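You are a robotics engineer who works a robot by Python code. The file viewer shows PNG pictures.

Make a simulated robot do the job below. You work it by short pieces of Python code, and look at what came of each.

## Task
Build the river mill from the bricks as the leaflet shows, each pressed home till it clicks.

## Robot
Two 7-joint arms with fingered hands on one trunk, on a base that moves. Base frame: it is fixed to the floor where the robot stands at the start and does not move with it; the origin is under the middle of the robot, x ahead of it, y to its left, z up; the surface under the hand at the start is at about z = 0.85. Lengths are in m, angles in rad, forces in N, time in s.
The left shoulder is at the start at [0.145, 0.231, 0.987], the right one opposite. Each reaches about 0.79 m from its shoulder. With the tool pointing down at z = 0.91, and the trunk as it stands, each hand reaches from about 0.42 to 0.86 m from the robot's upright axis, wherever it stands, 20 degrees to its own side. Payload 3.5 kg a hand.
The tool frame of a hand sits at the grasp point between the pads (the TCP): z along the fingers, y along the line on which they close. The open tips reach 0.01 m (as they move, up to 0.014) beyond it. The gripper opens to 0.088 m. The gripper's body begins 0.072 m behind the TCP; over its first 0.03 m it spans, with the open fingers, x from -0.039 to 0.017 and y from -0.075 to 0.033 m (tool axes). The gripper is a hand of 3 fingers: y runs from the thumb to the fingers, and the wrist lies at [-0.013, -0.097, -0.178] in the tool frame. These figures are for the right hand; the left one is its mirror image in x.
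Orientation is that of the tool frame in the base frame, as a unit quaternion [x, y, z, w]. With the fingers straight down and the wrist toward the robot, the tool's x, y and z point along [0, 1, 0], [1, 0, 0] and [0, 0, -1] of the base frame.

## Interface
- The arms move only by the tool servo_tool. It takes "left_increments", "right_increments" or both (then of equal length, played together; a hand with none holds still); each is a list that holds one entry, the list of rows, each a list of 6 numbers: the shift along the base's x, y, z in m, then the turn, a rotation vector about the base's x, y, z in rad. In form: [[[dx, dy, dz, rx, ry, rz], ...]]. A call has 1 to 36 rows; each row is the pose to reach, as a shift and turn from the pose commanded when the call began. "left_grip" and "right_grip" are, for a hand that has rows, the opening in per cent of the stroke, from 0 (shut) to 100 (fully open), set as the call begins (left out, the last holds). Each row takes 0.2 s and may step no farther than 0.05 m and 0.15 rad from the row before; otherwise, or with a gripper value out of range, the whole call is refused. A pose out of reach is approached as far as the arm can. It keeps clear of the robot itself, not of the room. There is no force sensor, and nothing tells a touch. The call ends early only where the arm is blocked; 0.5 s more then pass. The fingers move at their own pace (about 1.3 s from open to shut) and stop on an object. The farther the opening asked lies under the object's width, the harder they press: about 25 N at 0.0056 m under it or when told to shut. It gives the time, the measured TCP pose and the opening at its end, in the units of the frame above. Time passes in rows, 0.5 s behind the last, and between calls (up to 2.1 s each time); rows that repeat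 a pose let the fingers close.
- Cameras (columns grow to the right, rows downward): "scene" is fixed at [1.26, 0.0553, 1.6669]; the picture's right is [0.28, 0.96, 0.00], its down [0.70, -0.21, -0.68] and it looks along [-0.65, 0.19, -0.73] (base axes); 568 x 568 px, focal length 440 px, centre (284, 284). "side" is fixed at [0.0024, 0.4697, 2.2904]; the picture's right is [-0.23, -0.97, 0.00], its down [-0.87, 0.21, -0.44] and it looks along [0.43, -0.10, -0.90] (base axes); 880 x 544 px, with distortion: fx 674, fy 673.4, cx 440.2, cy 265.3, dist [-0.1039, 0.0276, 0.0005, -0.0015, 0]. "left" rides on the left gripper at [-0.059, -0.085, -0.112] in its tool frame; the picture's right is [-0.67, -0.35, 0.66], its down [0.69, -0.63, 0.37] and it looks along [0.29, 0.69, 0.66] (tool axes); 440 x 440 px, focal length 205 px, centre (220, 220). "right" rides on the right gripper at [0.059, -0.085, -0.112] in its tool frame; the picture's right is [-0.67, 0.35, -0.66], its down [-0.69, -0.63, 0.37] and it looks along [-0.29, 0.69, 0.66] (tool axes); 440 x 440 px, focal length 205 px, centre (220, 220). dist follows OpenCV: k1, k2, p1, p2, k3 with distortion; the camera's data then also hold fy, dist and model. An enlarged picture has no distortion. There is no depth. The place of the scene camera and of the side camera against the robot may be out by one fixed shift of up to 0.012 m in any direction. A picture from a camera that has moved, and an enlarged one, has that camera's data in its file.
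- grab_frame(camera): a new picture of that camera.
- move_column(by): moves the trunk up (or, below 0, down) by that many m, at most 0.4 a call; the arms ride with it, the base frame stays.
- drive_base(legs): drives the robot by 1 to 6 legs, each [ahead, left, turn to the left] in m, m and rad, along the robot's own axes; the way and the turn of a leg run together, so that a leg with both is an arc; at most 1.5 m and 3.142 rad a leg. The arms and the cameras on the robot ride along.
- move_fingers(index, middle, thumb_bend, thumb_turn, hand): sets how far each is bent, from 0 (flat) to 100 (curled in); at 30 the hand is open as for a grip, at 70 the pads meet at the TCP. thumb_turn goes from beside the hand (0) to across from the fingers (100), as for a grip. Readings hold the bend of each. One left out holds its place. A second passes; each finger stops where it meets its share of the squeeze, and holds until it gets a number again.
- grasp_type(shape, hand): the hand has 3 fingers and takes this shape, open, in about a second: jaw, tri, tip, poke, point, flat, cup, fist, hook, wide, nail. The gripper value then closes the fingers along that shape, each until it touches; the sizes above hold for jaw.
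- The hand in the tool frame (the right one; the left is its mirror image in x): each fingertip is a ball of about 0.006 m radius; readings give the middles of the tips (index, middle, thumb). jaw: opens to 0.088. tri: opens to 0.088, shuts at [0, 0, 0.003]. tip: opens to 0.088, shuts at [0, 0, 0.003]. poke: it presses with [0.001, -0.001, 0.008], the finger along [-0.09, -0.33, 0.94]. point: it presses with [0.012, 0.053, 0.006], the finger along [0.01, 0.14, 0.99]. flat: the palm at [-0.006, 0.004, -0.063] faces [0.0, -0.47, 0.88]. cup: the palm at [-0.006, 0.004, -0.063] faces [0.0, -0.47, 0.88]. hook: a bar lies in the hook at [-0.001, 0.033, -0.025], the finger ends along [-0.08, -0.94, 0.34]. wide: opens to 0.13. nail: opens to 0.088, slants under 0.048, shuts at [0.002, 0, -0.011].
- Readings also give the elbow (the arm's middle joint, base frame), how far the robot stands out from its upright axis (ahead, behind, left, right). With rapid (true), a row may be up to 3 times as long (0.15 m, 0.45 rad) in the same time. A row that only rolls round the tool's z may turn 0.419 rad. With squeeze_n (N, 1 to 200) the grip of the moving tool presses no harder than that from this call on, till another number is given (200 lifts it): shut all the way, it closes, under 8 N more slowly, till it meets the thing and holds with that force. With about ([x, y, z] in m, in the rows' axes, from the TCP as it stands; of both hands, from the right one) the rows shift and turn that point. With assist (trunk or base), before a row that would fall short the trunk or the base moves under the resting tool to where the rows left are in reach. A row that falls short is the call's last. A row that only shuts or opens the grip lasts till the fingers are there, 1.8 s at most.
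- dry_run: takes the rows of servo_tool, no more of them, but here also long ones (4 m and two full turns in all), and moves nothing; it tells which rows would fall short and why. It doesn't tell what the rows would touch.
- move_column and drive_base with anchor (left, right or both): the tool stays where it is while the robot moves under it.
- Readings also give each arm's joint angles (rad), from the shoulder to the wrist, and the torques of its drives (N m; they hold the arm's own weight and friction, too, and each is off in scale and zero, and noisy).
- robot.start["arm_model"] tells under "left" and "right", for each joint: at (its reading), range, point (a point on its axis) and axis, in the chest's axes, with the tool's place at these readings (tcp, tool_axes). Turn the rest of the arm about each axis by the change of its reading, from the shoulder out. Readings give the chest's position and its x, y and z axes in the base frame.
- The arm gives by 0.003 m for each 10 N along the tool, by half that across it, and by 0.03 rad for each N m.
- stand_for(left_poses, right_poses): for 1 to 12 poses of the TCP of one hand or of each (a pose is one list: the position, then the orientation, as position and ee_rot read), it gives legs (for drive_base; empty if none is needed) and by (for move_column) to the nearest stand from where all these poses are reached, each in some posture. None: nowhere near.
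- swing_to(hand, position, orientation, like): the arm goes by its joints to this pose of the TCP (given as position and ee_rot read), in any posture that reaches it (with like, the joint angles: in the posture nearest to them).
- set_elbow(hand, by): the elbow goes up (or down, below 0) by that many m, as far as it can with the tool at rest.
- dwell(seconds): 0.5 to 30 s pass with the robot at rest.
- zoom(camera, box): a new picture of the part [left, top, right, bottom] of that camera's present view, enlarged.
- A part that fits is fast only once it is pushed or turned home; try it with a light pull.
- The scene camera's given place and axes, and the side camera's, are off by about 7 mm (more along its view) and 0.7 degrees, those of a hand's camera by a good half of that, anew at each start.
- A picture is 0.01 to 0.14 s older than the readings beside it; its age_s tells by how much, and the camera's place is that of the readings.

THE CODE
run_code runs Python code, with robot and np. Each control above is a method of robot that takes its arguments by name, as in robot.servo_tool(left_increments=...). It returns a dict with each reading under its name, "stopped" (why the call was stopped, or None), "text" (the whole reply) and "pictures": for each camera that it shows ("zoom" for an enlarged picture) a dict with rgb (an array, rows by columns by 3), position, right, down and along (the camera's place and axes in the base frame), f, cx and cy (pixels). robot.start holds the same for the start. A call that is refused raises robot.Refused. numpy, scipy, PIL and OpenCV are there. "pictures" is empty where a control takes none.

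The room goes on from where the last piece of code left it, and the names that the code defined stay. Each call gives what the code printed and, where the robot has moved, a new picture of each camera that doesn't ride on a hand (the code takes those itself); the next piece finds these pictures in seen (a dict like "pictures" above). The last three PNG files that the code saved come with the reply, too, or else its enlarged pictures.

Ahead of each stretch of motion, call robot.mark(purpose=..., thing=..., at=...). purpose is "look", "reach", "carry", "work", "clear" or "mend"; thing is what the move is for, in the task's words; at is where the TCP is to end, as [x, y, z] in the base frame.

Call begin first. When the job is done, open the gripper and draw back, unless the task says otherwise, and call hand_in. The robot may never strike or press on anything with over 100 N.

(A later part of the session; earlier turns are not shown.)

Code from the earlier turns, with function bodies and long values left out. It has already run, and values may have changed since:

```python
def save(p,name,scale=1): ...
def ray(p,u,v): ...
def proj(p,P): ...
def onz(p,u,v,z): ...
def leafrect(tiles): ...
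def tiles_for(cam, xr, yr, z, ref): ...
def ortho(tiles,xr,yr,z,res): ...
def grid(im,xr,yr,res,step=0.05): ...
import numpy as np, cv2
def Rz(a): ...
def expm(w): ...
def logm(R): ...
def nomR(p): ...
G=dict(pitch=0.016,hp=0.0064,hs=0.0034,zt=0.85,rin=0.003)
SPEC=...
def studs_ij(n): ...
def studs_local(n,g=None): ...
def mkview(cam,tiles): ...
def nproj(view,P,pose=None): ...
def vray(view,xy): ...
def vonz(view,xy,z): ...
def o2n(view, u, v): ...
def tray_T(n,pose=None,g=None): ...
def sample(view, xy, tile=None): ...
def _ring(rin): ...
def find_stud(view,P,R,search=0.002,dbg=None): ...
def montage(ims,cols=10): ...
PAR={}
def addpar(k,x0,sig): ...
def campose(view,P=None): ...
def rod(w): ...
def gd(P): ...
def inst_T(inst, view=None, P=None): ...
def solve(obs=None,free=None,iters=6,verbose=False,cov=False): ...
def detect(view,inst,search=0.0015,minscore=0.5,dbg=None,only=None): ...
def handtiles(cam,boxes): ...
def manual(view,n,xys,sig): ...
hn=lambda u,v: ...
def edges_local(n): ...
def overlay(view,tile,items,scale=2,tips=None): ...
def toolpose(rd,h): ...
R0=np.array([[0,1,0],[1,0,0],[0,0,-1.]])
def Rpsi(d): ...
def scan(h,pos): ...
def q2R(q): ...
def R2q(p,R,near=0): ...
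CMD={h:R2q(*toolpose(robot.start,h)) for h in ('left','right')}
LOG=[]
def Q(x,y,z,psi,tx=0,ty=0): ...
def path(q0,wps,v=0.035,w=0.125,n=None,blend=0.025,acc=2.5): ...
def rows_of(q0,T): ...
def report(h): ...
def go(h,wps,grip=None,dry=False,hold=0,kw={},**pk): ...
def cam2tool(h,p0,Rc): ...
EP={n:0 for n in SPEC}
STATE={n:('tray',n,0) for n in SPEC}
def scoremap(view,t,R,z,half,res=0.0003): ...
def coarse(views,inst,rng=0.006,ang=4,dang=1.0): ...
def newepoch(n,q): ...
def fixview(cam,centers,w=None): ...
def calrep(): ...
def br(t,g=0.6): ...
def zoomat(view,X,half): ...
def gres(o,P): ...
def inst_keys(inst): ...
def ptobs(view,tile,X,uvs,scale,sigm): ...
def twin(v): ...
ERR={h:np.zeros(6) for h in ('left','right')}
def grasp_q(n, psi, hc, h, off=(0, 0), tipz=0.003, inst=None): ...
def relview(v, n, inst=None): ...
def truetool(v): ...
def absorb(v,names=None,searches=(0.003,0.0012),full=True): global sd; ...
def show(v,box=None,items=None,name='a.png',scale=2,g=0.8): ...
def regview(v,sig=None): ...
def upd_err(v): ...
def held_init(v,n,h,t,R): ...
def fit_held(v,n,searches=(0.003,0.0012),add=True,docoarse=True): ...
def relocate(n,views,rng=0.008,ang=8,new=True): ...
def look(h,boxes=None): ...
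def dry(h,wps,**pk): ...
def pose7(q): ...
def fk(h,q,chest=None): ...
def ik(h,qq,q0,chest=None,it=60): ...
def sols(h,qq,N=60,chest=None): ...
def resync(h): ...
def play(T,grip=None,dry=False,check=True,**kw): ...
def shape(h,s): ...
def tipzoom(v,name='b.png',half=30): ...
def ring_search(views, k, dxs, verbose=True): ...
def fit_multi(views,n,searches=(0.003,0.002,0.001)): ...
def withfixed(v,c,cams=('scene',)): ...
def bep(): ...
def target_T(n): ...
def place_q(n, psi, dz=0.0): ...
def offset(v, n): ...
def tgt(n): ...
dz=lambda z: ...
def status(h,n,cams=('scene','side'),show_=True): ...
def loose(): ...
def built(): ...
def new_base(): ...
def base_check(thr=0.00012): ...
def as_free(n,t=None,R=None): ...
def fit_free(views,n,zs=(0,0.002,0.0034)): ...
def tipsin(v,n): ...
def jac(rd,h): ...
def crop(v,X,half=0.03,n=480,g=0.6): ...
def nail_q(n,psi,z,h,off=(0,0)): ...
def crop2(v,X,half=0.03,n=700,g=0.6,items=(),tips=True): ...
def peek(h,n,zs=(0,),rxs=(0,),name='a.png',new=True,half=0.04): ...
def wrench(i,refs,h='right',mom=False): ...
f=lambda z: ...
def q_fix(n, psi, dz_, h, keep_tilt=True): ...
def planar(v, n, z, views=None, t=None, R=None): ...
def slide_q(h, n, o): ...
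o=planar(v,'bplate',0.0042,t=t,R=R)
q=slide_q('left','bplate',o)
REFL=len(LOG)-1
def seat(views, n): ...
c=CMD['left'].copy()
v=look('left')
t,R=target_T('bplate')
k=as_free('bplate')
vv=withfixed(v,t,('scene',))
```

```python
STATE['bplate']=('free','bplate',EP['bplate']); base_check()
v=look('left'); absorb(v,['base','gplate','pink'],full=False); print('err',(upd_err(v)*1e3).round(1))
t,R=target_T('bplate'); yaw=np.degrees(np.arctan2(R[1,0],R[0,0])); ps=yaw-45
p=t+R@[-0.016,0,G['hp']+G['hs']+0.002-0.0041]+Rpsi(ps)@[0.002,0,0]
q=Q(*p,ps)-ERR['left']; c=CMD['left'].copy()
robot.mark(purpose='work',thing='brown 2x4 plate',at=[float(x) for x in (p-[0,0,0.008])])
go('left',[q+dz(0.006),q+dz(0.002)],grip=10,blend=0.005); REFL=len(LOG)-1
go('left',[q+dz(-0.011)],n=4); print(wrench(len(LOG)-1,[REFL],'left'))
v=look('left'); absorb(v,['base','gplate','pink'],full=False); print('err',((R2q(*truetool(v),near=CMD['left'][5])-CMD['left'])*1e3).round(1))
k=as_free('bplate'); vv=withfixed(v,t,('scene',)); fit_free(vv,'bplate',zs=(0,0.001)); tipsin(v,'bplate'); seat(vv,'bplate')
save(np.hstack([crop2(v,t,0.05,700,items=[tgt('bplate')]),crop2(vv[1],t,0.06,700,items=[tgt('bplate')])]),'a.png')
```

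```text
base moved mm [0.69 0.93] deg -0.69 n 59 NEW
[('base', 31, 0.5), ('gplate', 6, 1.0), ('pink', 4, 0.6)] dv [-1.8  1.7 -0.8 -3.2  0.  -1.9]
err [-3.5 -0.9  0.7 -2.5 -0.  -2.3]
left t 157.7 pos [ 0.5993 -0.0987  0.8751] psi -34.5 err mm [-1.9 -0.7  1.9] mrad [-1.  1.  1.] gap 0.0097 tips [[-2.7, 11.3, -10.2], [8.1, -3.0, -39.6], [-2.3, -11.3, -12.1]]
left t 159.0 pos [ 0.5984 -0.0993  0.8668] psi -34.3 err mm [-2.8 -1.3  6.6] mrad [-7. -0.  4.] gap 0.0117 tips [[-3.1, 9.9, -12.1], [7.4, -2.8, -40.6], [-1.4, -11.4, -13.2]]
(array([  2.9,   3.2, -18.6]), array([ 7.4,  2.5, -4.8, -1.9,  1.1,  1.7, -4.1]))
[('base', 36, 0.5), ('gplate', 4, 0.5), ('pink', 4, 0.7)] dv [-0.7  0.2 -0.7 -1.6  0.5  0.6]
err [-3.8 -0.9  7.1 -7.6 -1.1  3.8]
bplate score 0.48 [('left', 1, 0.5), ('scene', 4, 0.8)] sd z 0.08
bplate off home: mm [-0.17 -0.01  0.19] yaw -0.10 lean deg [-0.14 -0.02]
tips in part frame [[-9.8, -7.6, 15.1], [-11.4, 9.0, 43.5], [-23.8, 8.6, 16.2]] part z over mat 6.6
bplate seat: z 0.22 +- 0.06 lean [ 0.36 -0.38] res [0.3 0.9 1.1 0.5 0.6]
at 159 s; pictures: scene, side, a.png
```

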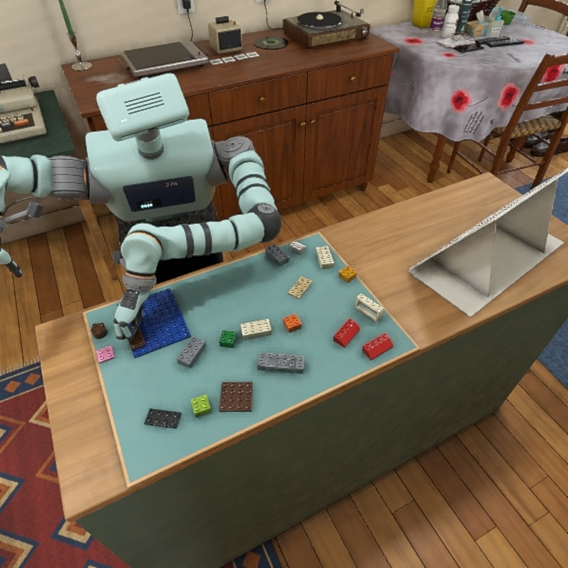

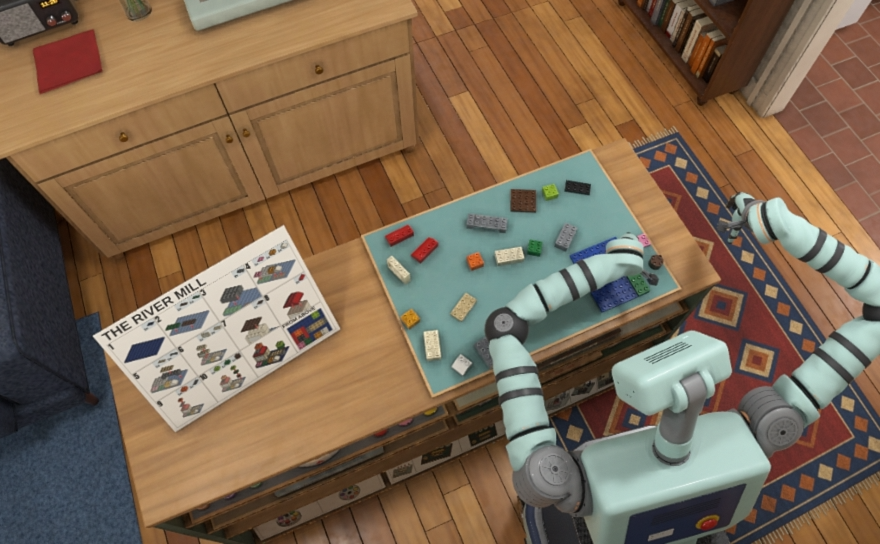

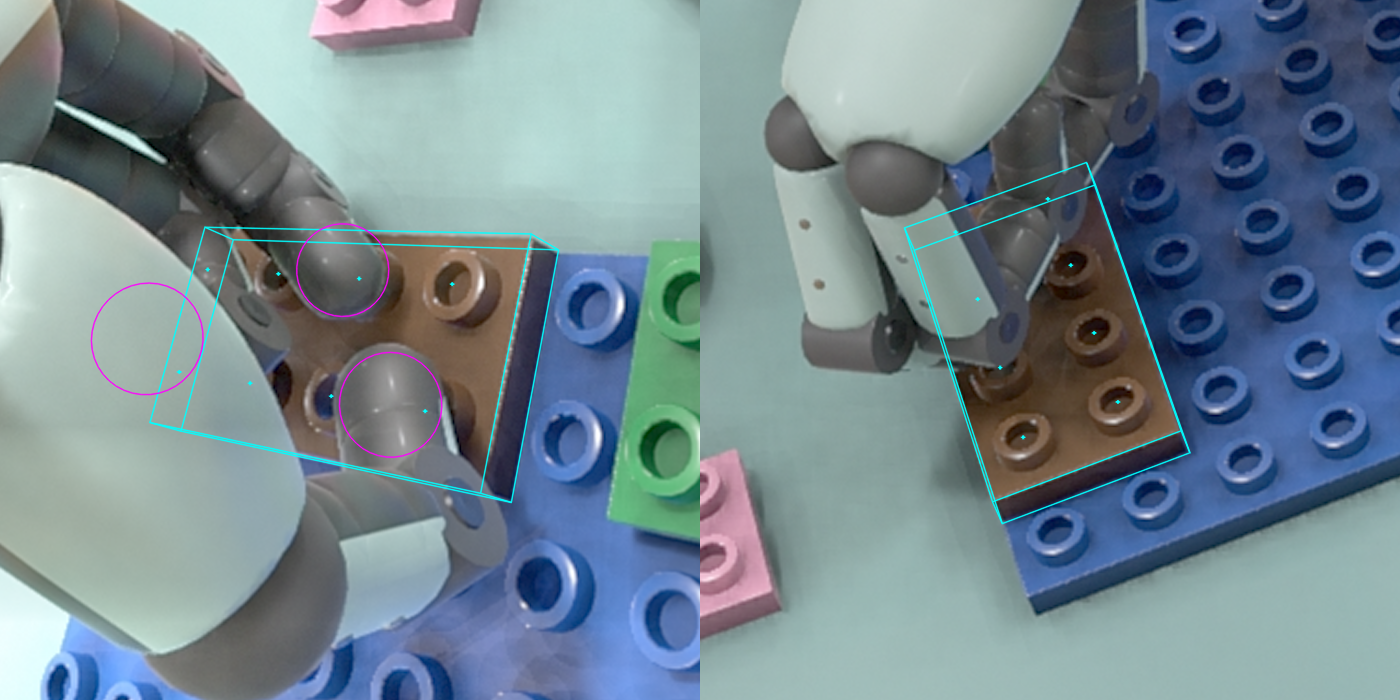

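```python
c=CMD['left'].copy(); STATE['bplate']=('on','bplate',bep())
robot.mark(purpose='clear',thing='brown 2x4 plate',at=[float(x) for x in (c+dz(0.05))[:3]])
go('left',[c+dz(0.05)+np.r_[0.005,0.008,0,0,0,0]],n=4)
shape('left','jaw')
V=base_check(); seat([V],'bplate'); 
relocate('gray1',[fixview('scene',[inst_T(STATE['gray1'])[0]])],0.003,3)
ERR['left']=np.array([-0.0035,-0.001,0.0007,-0.002,0,0])
def jaw_q(n,psi,hc,h,off=(0,0)):
    # tips' middle (fingers' mean and thumb) over the part's middle; left tips read 1 mm high
    t,R=inst_T(STATE[n]); yaw=np.degrees(np.arctan2(R[1,0],R[0,0])); ps=yaw+90*np.round((psi-yaw)/90)
    p=t+R@[off[0],off[1],hc+0.003+(0.001 if h=='left' else 0)]+Rpsi(ps)@[0.001 if h=='right' else -0.001,0,0]
    return Q(*p,ps)
q=jaw_q('gray1',-41,0.0085,'left')-ERR['left']
robot.mark(purpose='reach',thing='grey 2x4 brick',at=[float(x) for x in q[:3]])
go('left',[q+dz(0.035),q+dz(0.016)],grip=84,blend=0.015)
def near(h,n):
    # hand picture on the way in: fixes the arm's error and the part's place
    v=look(h); absorb(v,[m for m in STATE if STATE[m][0] not in('hand','free') and m!=n],full=False); print('err',(upd_err(v)*1e3).round(1))
    c=inst_T(STATE[n])[0]; V=fixview('scene',[c]); old=PAR[STATE[n]].copy(); relocate(n,[v,V],0.004,4); print('moved',((PAR[STATE[n]]-old)*1e3).round(1)); tipsin(v,n)
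    save(np.hstack([crop2(v,c+[0,0,0.012],0.055,600,items=[STATE[n]]),crop2(V,c+[0,0,0.012],0.07,600,items=[STATE[n]])]),'a.png'); return v
v=near('left','gray1')
```

```text
left t 160.2 pos [ 0.6035 -0.0912  0.9104] psi -34.3 err mm [-2.7 -1.2  0.2] mrad [-1.  1.  4.] gap 0.0098 tips [[-1.8, 11.7, -11.2], [7.2, -4.0, -38.9], [-1.9, -11.1, -12.5]]
left t 161.1 pos [ 0.6034 -0.0912  0.9102] psi -34.3 err mm [-2.8 -1.2  0. ] mrad [-1.  1.  4.] gap 0.0823 tips [[-3.9, 47.2, 2.5], [9.1, 47.5, 2.7], [-0.5, -47.7, 1.7]]
base moved mm [ 0.   -0.04] deg -0.01 n 60 same
bplate seat: z 0.23 +- 0.08 lean [ 0.16 -0.53] res [0.3 0.3 0.2 0.3 0.3 0.3 0.4 0.7]
gray1 coarse [ 7.372e-01  0.000e+00 -3.000e-04  0.000e+00] [('scene', 8, np.float64(0.1))] [ 0.6864  0.0157 -0.7059]
left t 162.9 pos [0.6879 0.0151 0.8872] psi -40.3 err mm [-1.3 -0.8  1.7] mrad [-4. -1.  2.] gap 0.0755 tips [[-4.4, 42.8, 3.6], [8.8, 42.6, 3.4], [0.1, -43.0, 2.3]]
[('base', 18, 0.8), ('bplate', 7, 3.1), ('pink', 4, 0.9), ('big', 8, 0.5), ('black', 1, 2.8), ('green', 4, 0.6)] dv [-1.1 -0.3 -1.1  0.   1.8  0.2]
err [-2.2 -0.7  1.4 -2.1  1.4  3.3]
gray1 coarse [1.2619 0.     0.     0.    ] [('left', 7, np.float64(0.2)), ('scene', 7, np.float64(0.3))] [ 0.6864  0.0157 -0.7047]
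moved [-0.   0.   1.2]
tips in part frame [[43.6, -4.3, 25.5], [43.4, 8.9, 25.7], [-42.2, 0.0, 26.9]] part z over mat 0.0
at 163 s; pictures: scene, side, a.png
```

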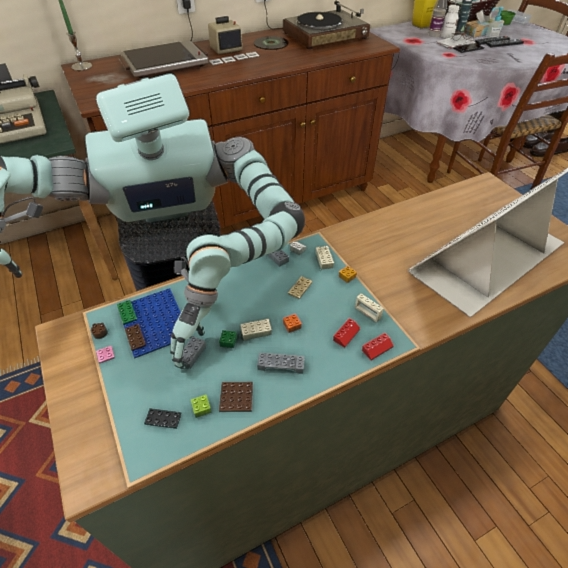

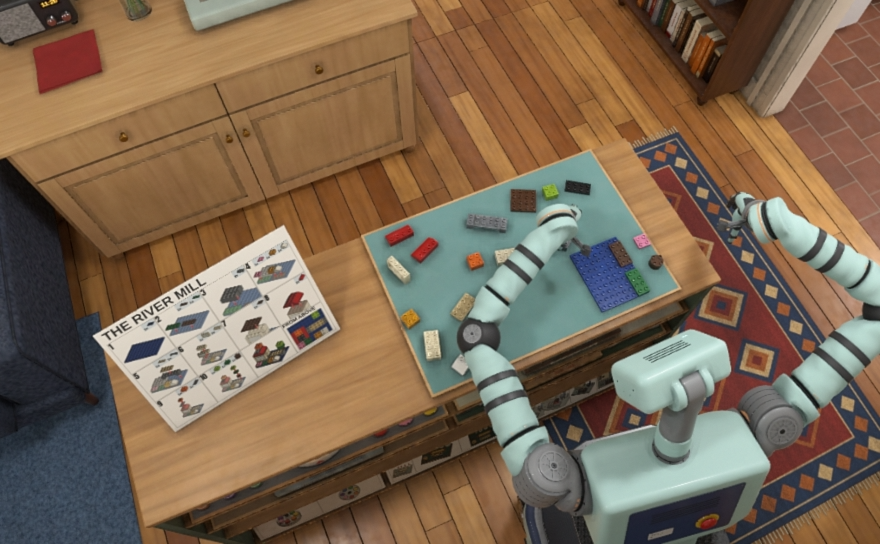

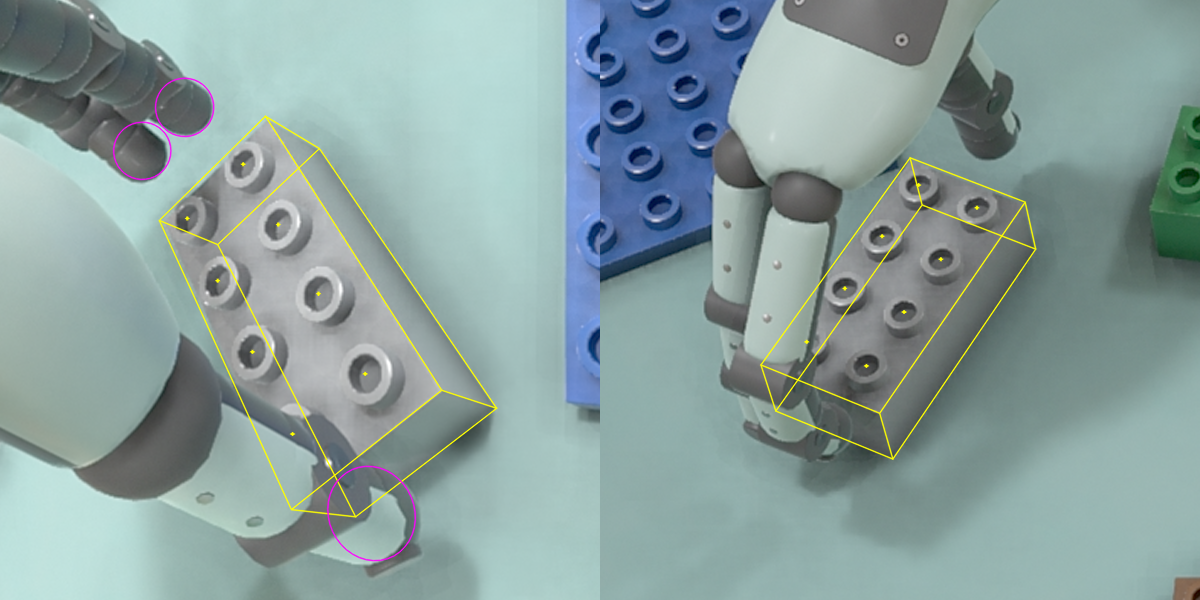

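```python
t,R=target_T('bplate'); V=fixview('scene',[t,target_T('gplate')[0]]); V2=fixview('side',[t])
seat([V,v],'bplate'); seat([V],'gplate')
save(np.vstack([np.hstack([crop2(v,t,0.05,700,items=[tgt('bplate')]),crop2(V,t,0.045,700,items=[tgt('bplate')])]),np.hstack([crop2(v,t,0.05,700,tips=False),crop2(V,t,0.045,700)])]),'a.png')
```

```text
bplate seat: z 0.24 +- 0.03 lean [ 0.09 -0.46] res [0.4 0.2 0.6 0.3 0.7 0.8 0.8 0.9 0.8 0.4 0.7 0.2 0.7 0.3 0.3]
gplate seat: z -0.06 +- 0.08 lean [0.14 0.01] res [0.3 0.3 0.5 0.3 0.3 0.3 0.3 0.4]
at 163 s; pictures: a.png
```

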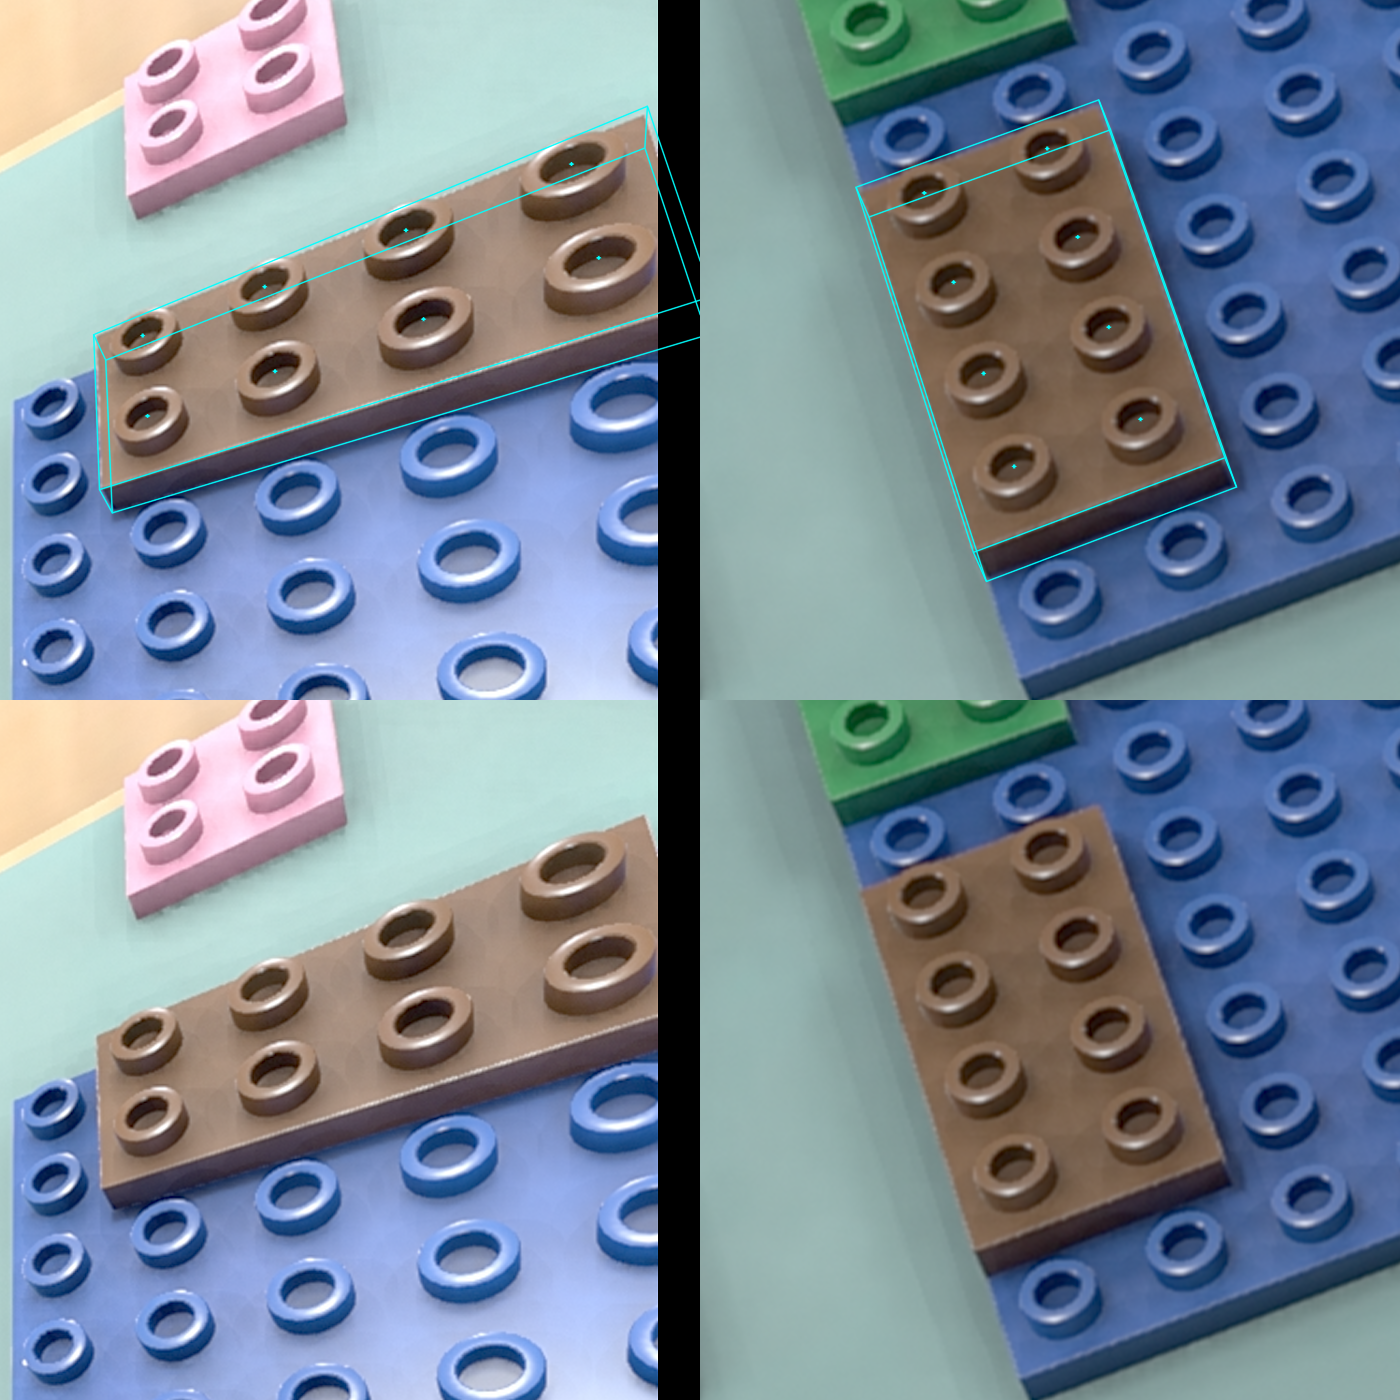

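```python
def press_q(n,psi,h,yf,yt,lat=0.0):
    # jaw: fingers on the studs yf along the heading from the part's middle, thumb at yt; pose at first touch, and the grip for it
    t,R=target_T(n); yaw=np.degrees(np.arctan2(R[1,0],R[0,0])); ps=yaw+90*np.round((psi-yaw)/90); top=t+[0,0,SPEC[n][2]*G['hp']+G['hs']]
    p=top+[0,0,0.009+(0.001 if h=='left' else 0)]+Rpsi(ps)@[(0.002 if h=='right' else -0.002)+lat,(yf+yt)/2,0]
    return Q(*p,ps),float(np.clip((yf-yt-0.0125)/0.000885,0,100))
q,g=press_q('bplate',10,'left',0.024,-0.008); q=q-np.array([-0.0035,-0.001,0.0007,-0.002,0,0]); c=CMD['left'].copy(); print(q.round(4),g)
robot.mark(purpose='work',thing='brown 2x4 plate',at=[float(x) for x in (q+dz(-0.011))[:3]])
go('left',[c+dz(0.012),q+dz(0.014),q+dz(0.002)],grip=g,blend=0.012); REFL=len(LOG)-1
v=look('left'); absorb(v,['base','gplate','pink'],full=False); print('err',(upd_err(v)*1e3).round(1)); tipsin(v,'bplate')
q,g=press_q('bplate',10,'left',0.024,-0.008); q=q-ERR['left']
go('left',[q+dz(-0.012)],n=4); print(wrench(len(LOG)-1,[REFL],'left'))
def check(h,n,name='a.png'):
    v=look(h); absorb(v,[m for m in STATE if STATE[m][0] not in('hand','free') and m!=n],full=False); print('err',((R2q(*truetool(v),near=CMD[h][5])-CMD[h])*1e3).round(1))
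    t,R=target_T(n); c=t+[0,0,SPEC[n][2]*G['hp']]; vv=withfixed(v,c,('scene',)); seat(vv,n); tp,tR=truetool(v); print('tips over home',(((tp+v['tips']@tR.T)-t)@R*1e3).round(1).tolist())
    save(np.hstack([crop2(v,c,0.055,600,items=[tgt(n)]),crop2(vv[1],c,0.065,600,items=[tgt(n)])]),name); return v
v=check('left','bplate')
```

```text
[ 0.624  -0.0972  0.8832  0.002   0.      0.1804] 22.033898305084744
left t 165.6 pos [ 0.6215 -0.0982  0.885 ] psi 10.2 err mm [-2.5 -1.  -0.2] mrad [-1.  2. -2.] gap 0.0186 tips [[-4.8, 15.0, 2.7], [9.7, 14.8, 3.4], [0.3, -16.3, 3.5]]
[('base', 37, 0.5), ('gplate', 4, 0.9), ('pink', 4, 0.8)] dv [-0.4  0.8 -1.3 -2.4 -1.6  0.6]
err [-2.8 -1.2 -0.   0.2  0.2 -3.1]
tips in part frame [[23.7, -7.1, 18.4], [23.5, 7.4, 17.7], [-7.6, -1.9, 17.6]] part z over mat 6.4
left t 166.5 pos [ 0.6204 -0.0972  0.8819] psi 10.7 err mm [-2.9 -0.1 10. ] mrad [  2. -14.   3.] gap 0.0207 tips [[-4.8, 15.0, 2.7], [9.0, 14.8, 2.2], [0.1, -17.5, 2.5]]
(array([ -7.1,  12.2, -25.2]), array([ 12.8,   8.9,  -4.8, -14.2,   8. ,   3.4,   6.1]))
[('base', 36, 0.5), ('gplate', 4, 1.1), ('pink', 4, 1.0)] dv [-1.6  0.6 -0.9 -0.9 -1.2 -1.3]
err [ -2.7  -1.    9.7   1.  -15.1   2.3]
bplate seat: z -0.02 +- 0.18 lean [0.04 0.02] res [0.4 0.8 0.2]
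tips over home [[23.2, -6.6, 15.1], [22.9, 7.2, 15.5], [-9.3, -1.9, 14.7]]
at 167 s; pictures: scene, side, a.png
```

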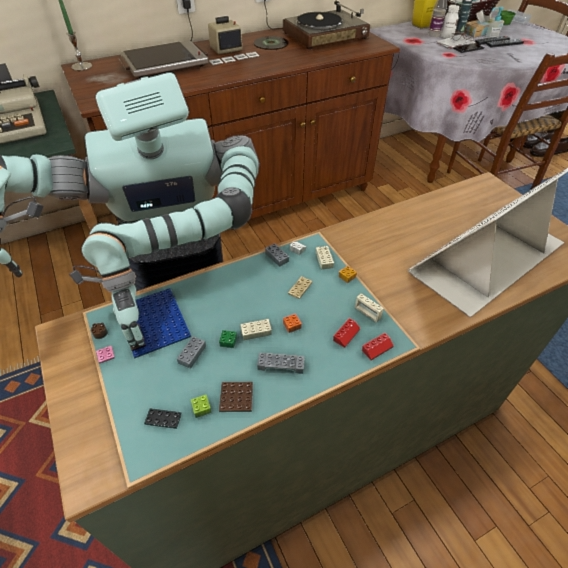

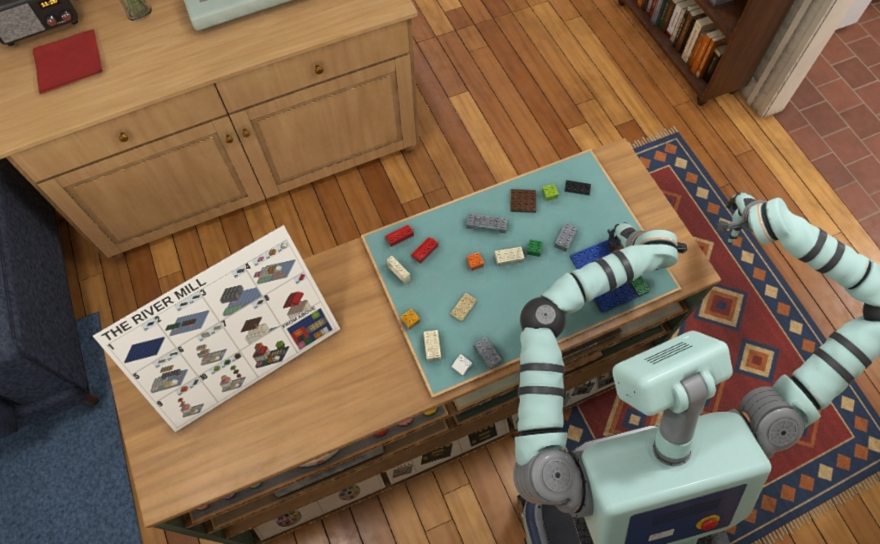

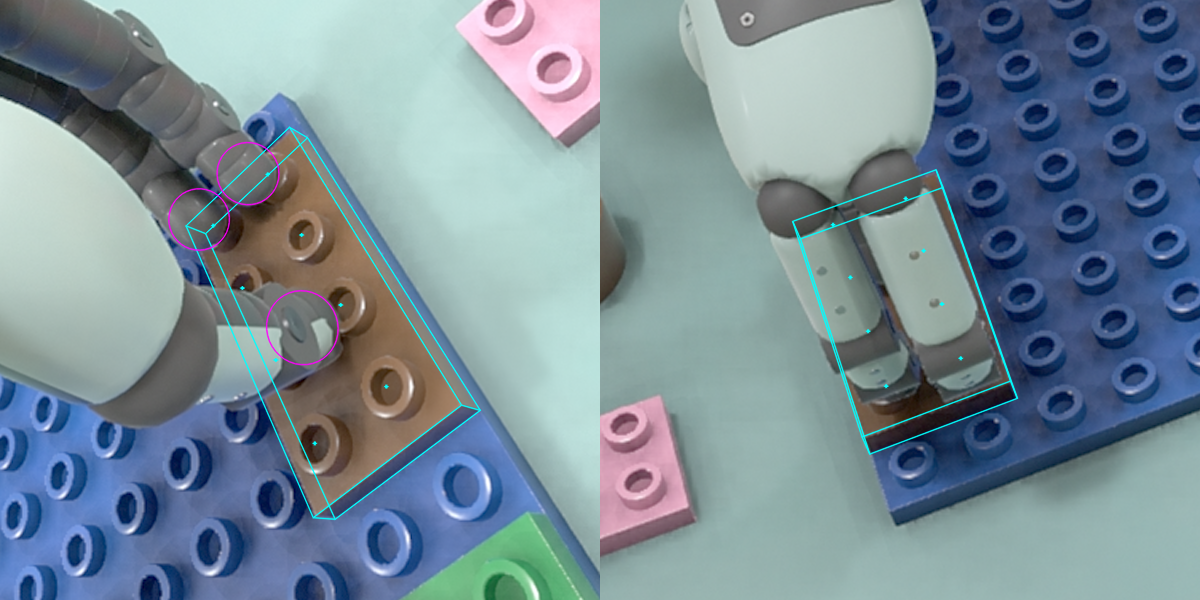

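```python
ERR['left']=np.array([-0.0022,-0.0007,0.0012,-0.002,0.001,0.003])
q=jaw_q('gray1',-41,0.0085,'left')-ERR['left']; c=CMD['left'].copy()
robot.mark(purpose='reach',thing='grey 2x4 brick',at=[float(x) for x in q[:3]])
go('left',[c+dz(0.03),q+dz(0.032),q+dz(0.014),q],grip=84,blend=0.012)
go('left',[q],grip=0,n=1,kw=dict(squeeze_n=15))
v=peek('left','gray1',half=0.05,name='b.png')
robot.mark(purpose='carry',thing='grey 2x4 brick',at=[float(x) for x in target_T('gray1')[0]+[0,0,0.013]])
go('left',[q+dz(0.018)],n=3)
v=peek('left','gray1',zs=(0,0.004,0.018),half=0.05,new=False)
```

```text
left t 169.3 pos [0.6879 0.015  0.8697] psi -40.6 err mm [-0.  -0.6  0.7] mrad [-4.  0. -0.] gap 0.0748 tips [[-5.2, 42.8, 2.7], [9.3, 43.3, 3.0], [0.3, -43.8, 2.8]]
left t 170.4 pos [0.6866 0.0128 0.87  ] psi -40.6 err mm [-1.3 -2.8  1. ] mrad [-6. -1. -0.] gap 0.0534 tips [[-4.6, 31.1, 2.8], [8.7, 32.8, 2.7], [-0.7, -37.3, 2.5]]
[('base', 20, 0.5), ('bplate', 7, 1.0), ('pink', 4, 0.5), ('big', 2, 0.8), ('black', 2, 2.0), ('green', 3, 1.0)] dv [-2.2 -0.6 -0.7 -0.2  2.3  2.4]
err [-2.1 -1.5  1.3 -6.2 -2.2 -0.1]
search [ 1.0634 -0.0018  0.      0.    ] [0 0 0 0 0 0]
gray1 in hand [('left', 6, 1.0), ('scene', 5, 1.2)] t [ 1.51 -2.51 12.58] rot deg [ 0.08 -0.07  0.47] sd [0.14 0.06 0.04] [0.13 0.31 0.08]
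tips in part frame [[33.6, -5.9, 10.0], [35.2, 7.4, 10.1], [-34.8, -2.4, 9.8]] part z over mat -0.0
left t 171.3 pos [0.686  0.0136 0.8873] psi -40.6 err mm [-1.9 -2.   0.3] mrad [-6.  1. -0.] gap 0.0521 tips [[-4.5, 30.6, 3.2], [8.9, 30.0, 2.6], [0.5, -34.9, 2.4]]
[('base', 19, 0.6), ('bplate', 8, 0.4), ('pink', 4, 0.4), ('big', 8, 0.4), ('black', 1, 2.7), ('green', 4, 1.0)] dv [-0.8 -0.2 -1.  -0.4  0.6  0.5]
err [-3.6 -2.4 -0.  -4.9 -0.9  0.2]
search [ 0.5457 -0.0006 -0.0006  0.    ] [0 0 0 0 0 0]
gray1 in hand [('left', 7, 0.8), ('scene', 5, 1.2)] t [ 1.94 -2.4  13.67] rot deg [ 0.04  1.44 -0.17] sd [0.12 0.05 0.04] [0.12 0.27 0.08]
tips in part frame [[32.9, -6.4, 10.8], [32.4, 7.0, 11.1], [-32.6, -0.9, 11.1]] part z over mat 15.6
at 171 s; pictures: scene, side, b.png, a.png
```

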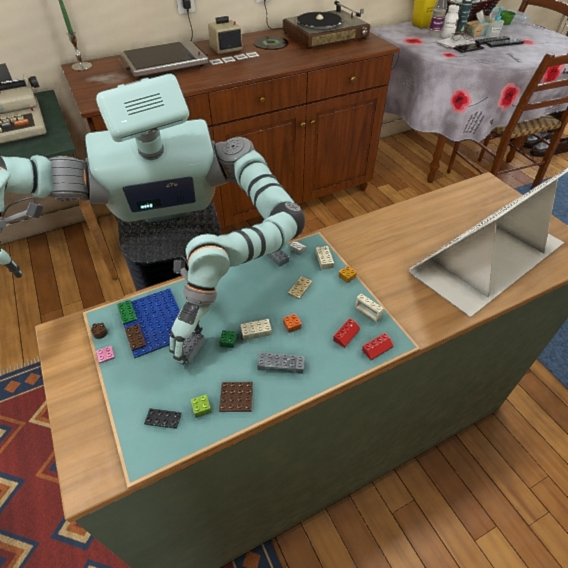

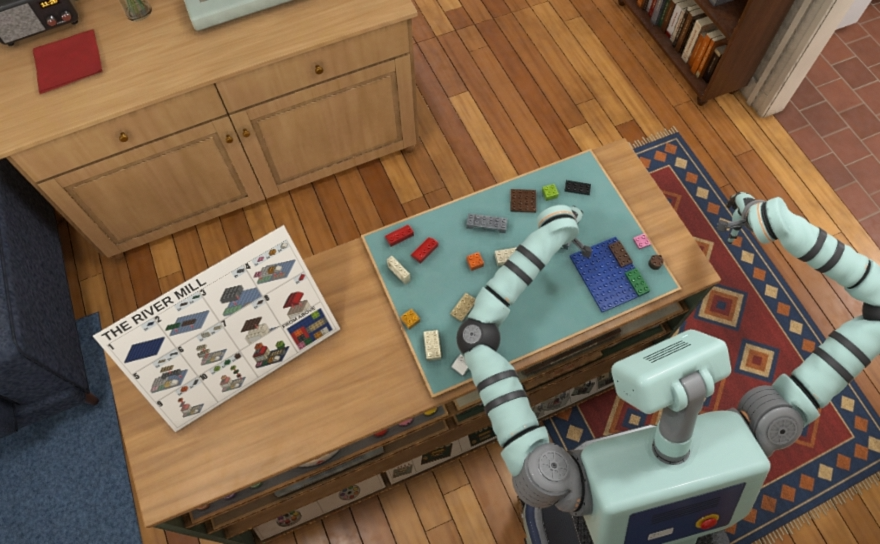

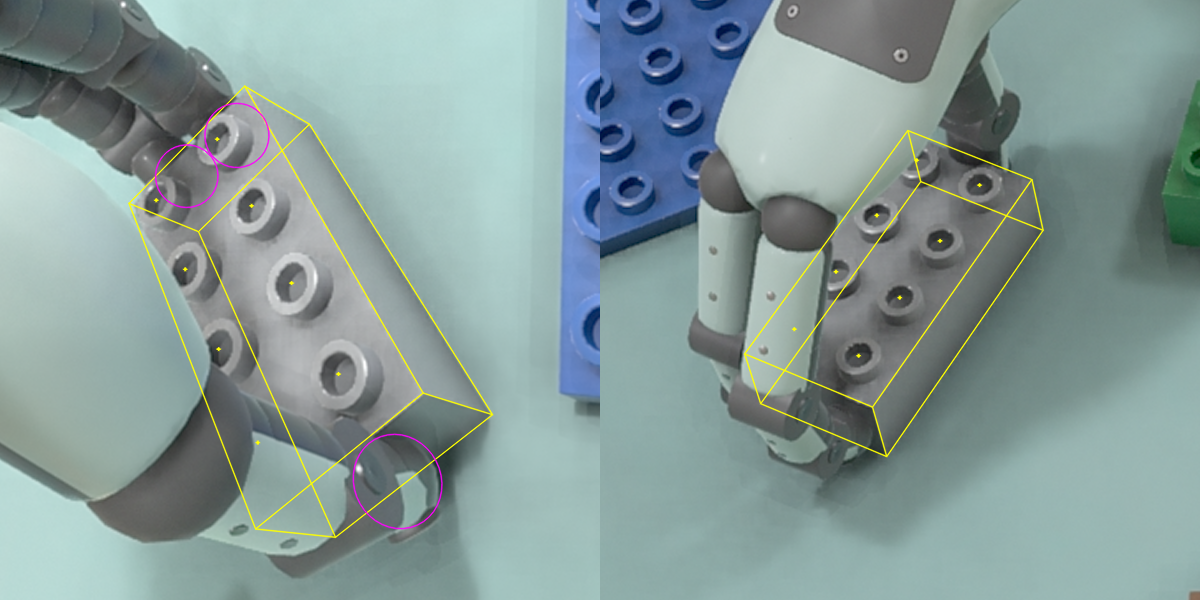

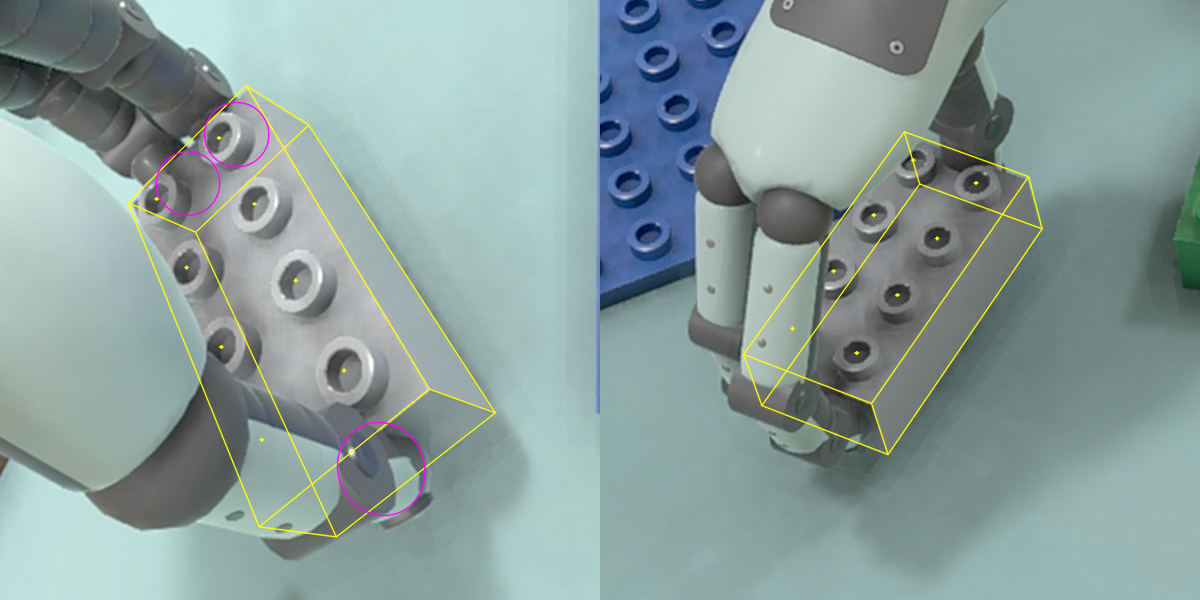

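```python
upd_err(v); c=CMD['left'].copy(); ERR['left']=np.array([-0.003,-0.0015,0.0005,-0.002,0,0])
q=place_q('gray1',10,0.012)-ERR['left']
go('left',[c+dz(0.01)+(q-c)*[0.15,0.15,0,0,0,0.1],q+dz(0.008),q],blend=0.01)
def held(h,n,zs=(0,0.002),rxs=(0,),half=0.055):
    v=peek(h,n,zs=zs,rxs=rxs,new=False,half=half); upd_err(v); o=offset(v,n); return v,o
v,o=held('left','gray1',zs=(0,0.002,0.005))
```

```text
left t 173.8 pos [ 0.5299 -0.0831  0.8908] psi 9.8 err mm [-3.6 -2.9  1.4] mrad [ 4.  0. -3.] gap 0.0521 tips [[-4.5, 30.6, 3.2], [8.9, 30.0, 2.6], [0.5, -34.9, 2.4]]
[('base', 13, 0.8), ('gplate', 8, 0.4), ('bplate', 8, 0.6), ('pink', 4, 0.8), ('round', 4, 0.5)] dv [-1.4  0.9 -0.1 -1.5  2.7  0.1]
err [-3.2 -1.8  0.9  2.2  0.8 -3.4]
search [0.6167 0.     0.     0.    ] [0 0 0 0 0 0]
gray1 in hand [('left', 7, 0.7)] t [ 2.16 -2.3  13.86] rot deg [ 0.    1.81 -0.09] sd [0.25 0.38 0.38] [0.28 0.31 0.12]
tips in part frame [[32.8, -6.5, 11.0], [32.3, 7.0, 11.2], [-32.7, -1.1, 11.3]] part z over mat 18.6
gray1 off home: mm [-1.900e-01  1.000e-02  1.221e+01] yaw -0.27 lean deg [-0.04 -0.61]
at 174 s; pictures: scene, side, a.png
```

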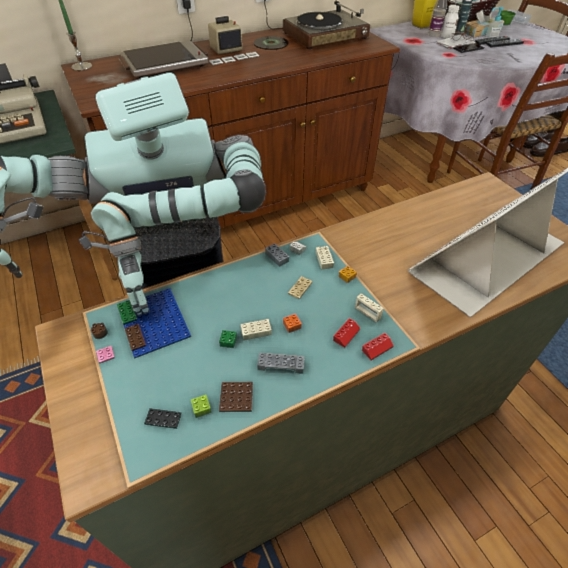

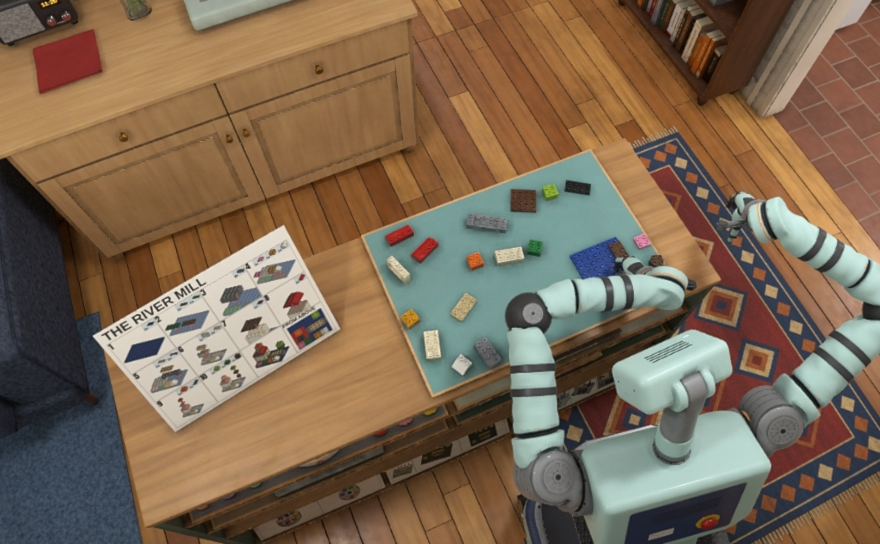

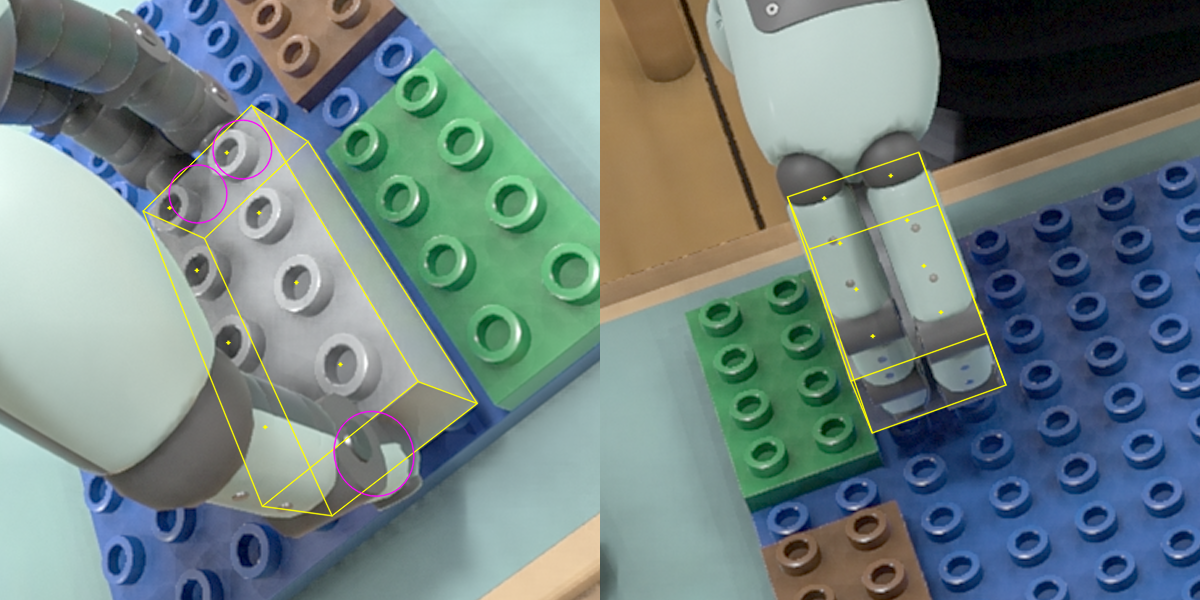

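```python
Rb=inst_T(STATE['base'])[1]; db=lambda a,b:np.r_[inst_T(STATE['base'])[1]@[a,b,0],0,0,0]
q=place_q('gray1',10,0)-ERR['left']; REFL=len(LOG)-1
play({'left':np.array([q+dz(0.009)+db(0,0.0005),q+dz(0.005)+db(0,0.0004),q+dz(0.002),q+dz(-0.001),q+dz(-0.003)])})
print(wrench(len(LOG)-1,[REFL],'left'))
v=peek('left','gray1',zs=(0,-0.002,-0.004),new=False,half=0.055); offset(v,'gray1'); seat([v],'gray1')
```

```text
left t 175.1 pos [ 0.5317 -0.0815  0.8766] psi 10.3 err mm [-2.  -1.5  2.4] mrad [ 1. -5.  1.] gap 0.0508 tips [[-4.5, 30.6, 3.2], [9.7, 31.0, 3.1], [0.2, -34.5, 2.1]]
(array([-1. , -0.7, -8.9]), array([ 2.4, -0.3, -1.9,  2.2, -0.3, -0.3,  2.5]))
[('base', 9, 0.5), ('gplate', 8, 0.5), ('bplate', 8, 0.8), ('pink', 4, 8.7), ('round', 4, 17.4)] dv [-2.6  0.4 -0.7 -2.8 -0.8  2.7]
err [-3.8 -1.7  2.6 -0.8 -5.7  3.7]
search [0.4798 0.0024 0.0015 0.    ] [ 0.     0.    -0.002  0.     0.     0.   ]
gray1 in hand [('left', 5, 0.2)] t [ 2.11 -1.79  9.75] rot deg [0.2  0.69 0.24] sd [0.35 0.64 0.63] [0.42 0.48 0.17]
tips in part frame [[32.3, -6.5, 6.9], [32.7, 7.7, 6.8], [-32.8, -1.8, 7.4]] part z over mat 9.2
gray1 off home: mm [0.05 0.21 2.82] yaw 0.07 lean deg [-0.13  1.35]
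gray1 seat: z 2.88 +- 0.08 lean [-1.66 -0.48] res [0.6 0.3 0.2 0.5 0.7]
at 175 s; pictures: scene, side, a.png
```

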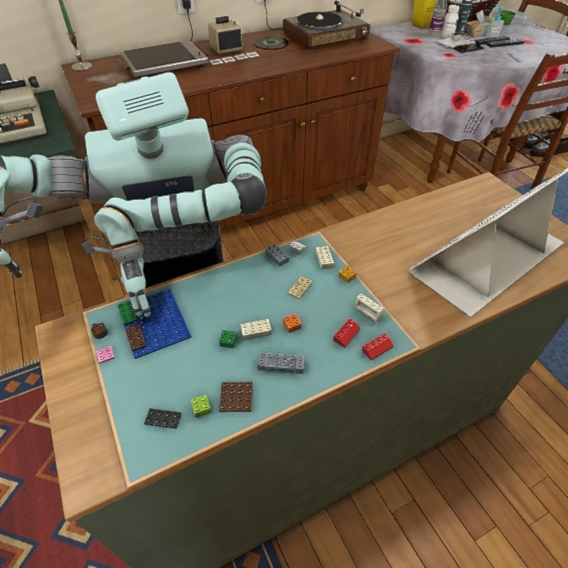

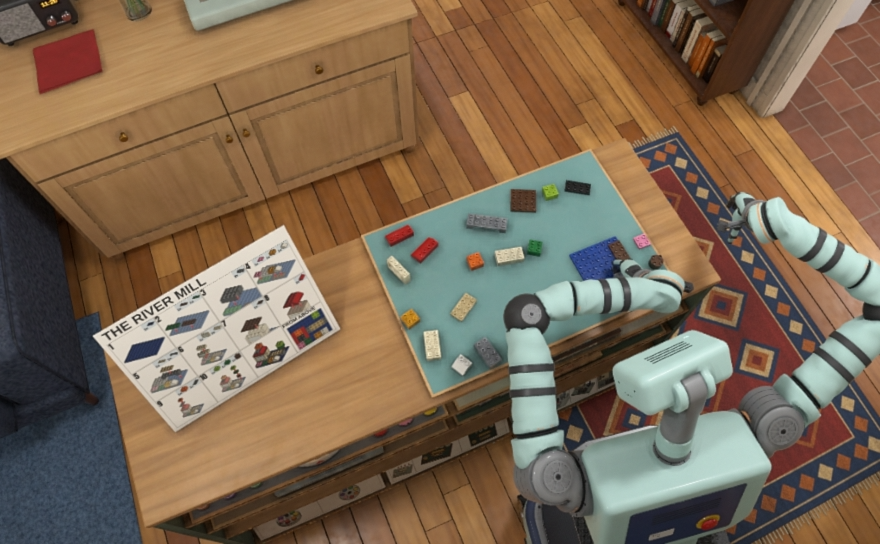

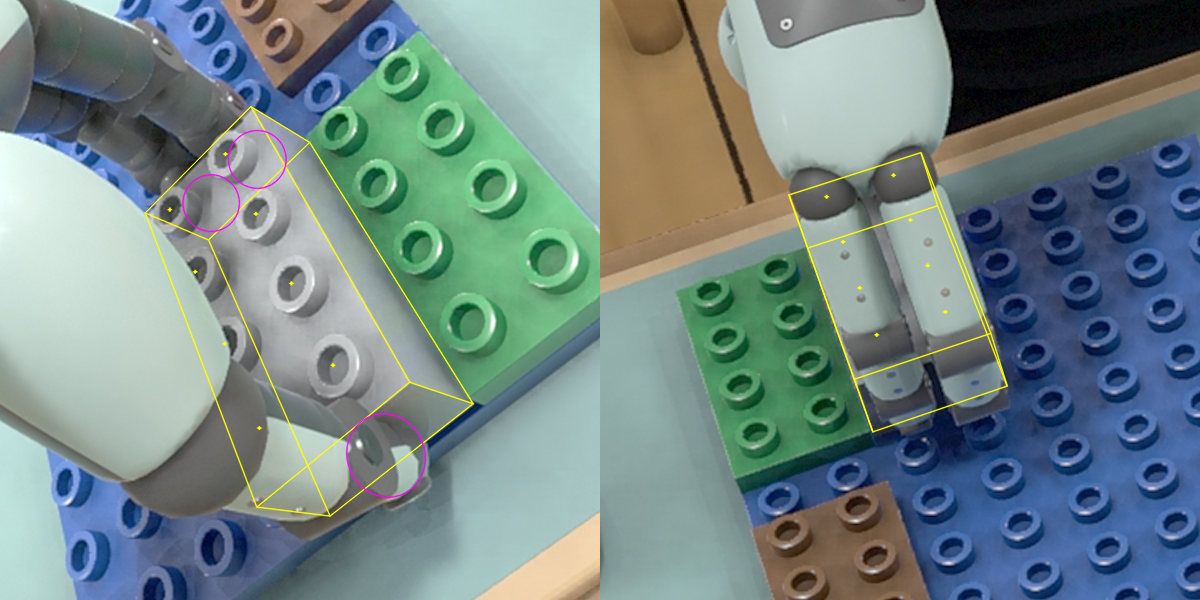

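```python
def lift_clear(h,n,v,grip,extra=0.0035):
    # opens and raises the tips just over the part's studs
    tp,tR=truetool(v); low=(tp+v['tips']@tR.T)[:,2].min()-(0.001 if h=='left' else 0)
    top=target_T(n)[0][2]+SPEC[n][2]*G['hp']+G['hs']+0.0035+0.006+extra
    c=CMD[h].copy(); d=top-low+(tp[2]-(c[2]+ERR[h][2])); N=max(3,int(np.ceil(d/0.009)))
    T=[c+dz(0.002)]+[c+dz(0.002+(d-0.002)*(i+1)/N) for i in range(N)]
    play({h:np.array(T)},{h:grip})
robot.mark(purpose='work',thing='grey 2x4 brick',at=[float(x) for x in press_q('gray1',10,'left',0.024,-0.024)[0][:3]])
lift_clear('left','gray1',v,80); REFL=len(LOG)-1
STATE['gray1']=('free','gray1',EP['gray1']); base_check()
v=look('left'); absorb(v,[m for m in STATE if STATE[m][0] not in('hand','free')],full=False); print('err',(upd_err(v)*1e3).round(1)); seat([v],'gray1')
q,g=press_q('gray1',10,'left',0.024,-0.024); q=q-ERR['left']; c=CMD['left'].copy(); print((q-c).round(4),g)
m=q.copy(); m[2]=c[2]
play({'left':np.array([m,m,q+dz(0.003),q+dz(-0.002),q+dz(-0.007),q+dz(-0.011)])},{'left':g})
print(wrench(len(LOG)-1,[REFL],'left')); v=check('left','gray1')
```

```text
left t 176.5 pos [ 0.5328 -0.0828  0.905 ] psi 10.2 err mm [-0.9 -2.8  2. ] mrad [ 1. -3. -1.] gap 0.0693 tips [[-4.8, 41.6, 2.6], [8.6, 41.2, 2.6], [-0.7, -41.7, 1.7]]
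base moved mm [2.24 0.45] deg -0.11 n 56 NEW
[('base', 18, 0.4), ('gplate', 8, 0.3), ('bplate', 8, 0.6), ('pink', 4, 0.3), ('round', 4, 0.6)] dv [-0.3  0.4  0.7 -2.9 -0.7  0.7]
err [-1.9 -1.7  1.8  0.2 -3.4  0.3]
gray1 seat: z 2.69 +- 0.10 lean [-2.19 -0.44] res [0.6 0.3 0.5 0.6 0.3 0.1 0.4]
[-0.0013 -0.0002 -0.008   0.0332  0.0151 -0.0009] 40.11299435028249
left t 178.2 pos [ 0.5298 -0.0813  0.8908] psi 10.3 err mm [-2.6 -1.   6.9] mrad [  1. -15.   2.] gap 0.0288 tips [[-5.2, 16.1, 1.9], [9.1, 17.7, 0.9], [-0.3, -15.9, 0.9]]
(array([ -2.9,   2.2, -22.2]), array([ 7.7,  5.8, -3. , -8.7,  4.1,  2.9,  3.7]))
[('base', 15, 0.5), ('gplate', 8, 0.3), ('bplate', 8, 0.5), ('pink', 4, 0.2), ('round', 4, 0.4)] dv [-1.1  1.4 -0.8 -2.7 -0.5 -1.2]
err [ -3.1  -0.7   7.9  -1.2 -13.2   1. ]
gray1 seat: z 0.11 +- 0.08 lean [-0.08  0.13] res [0.4 0.6 1.1 1.6]
tips over home [[15.2, -6.0, 26.0], [16.8, 8.3, 27.0], [-16.8, -1.1, 26.7]]
at 178 s; pictures: scene, side, a.png
```

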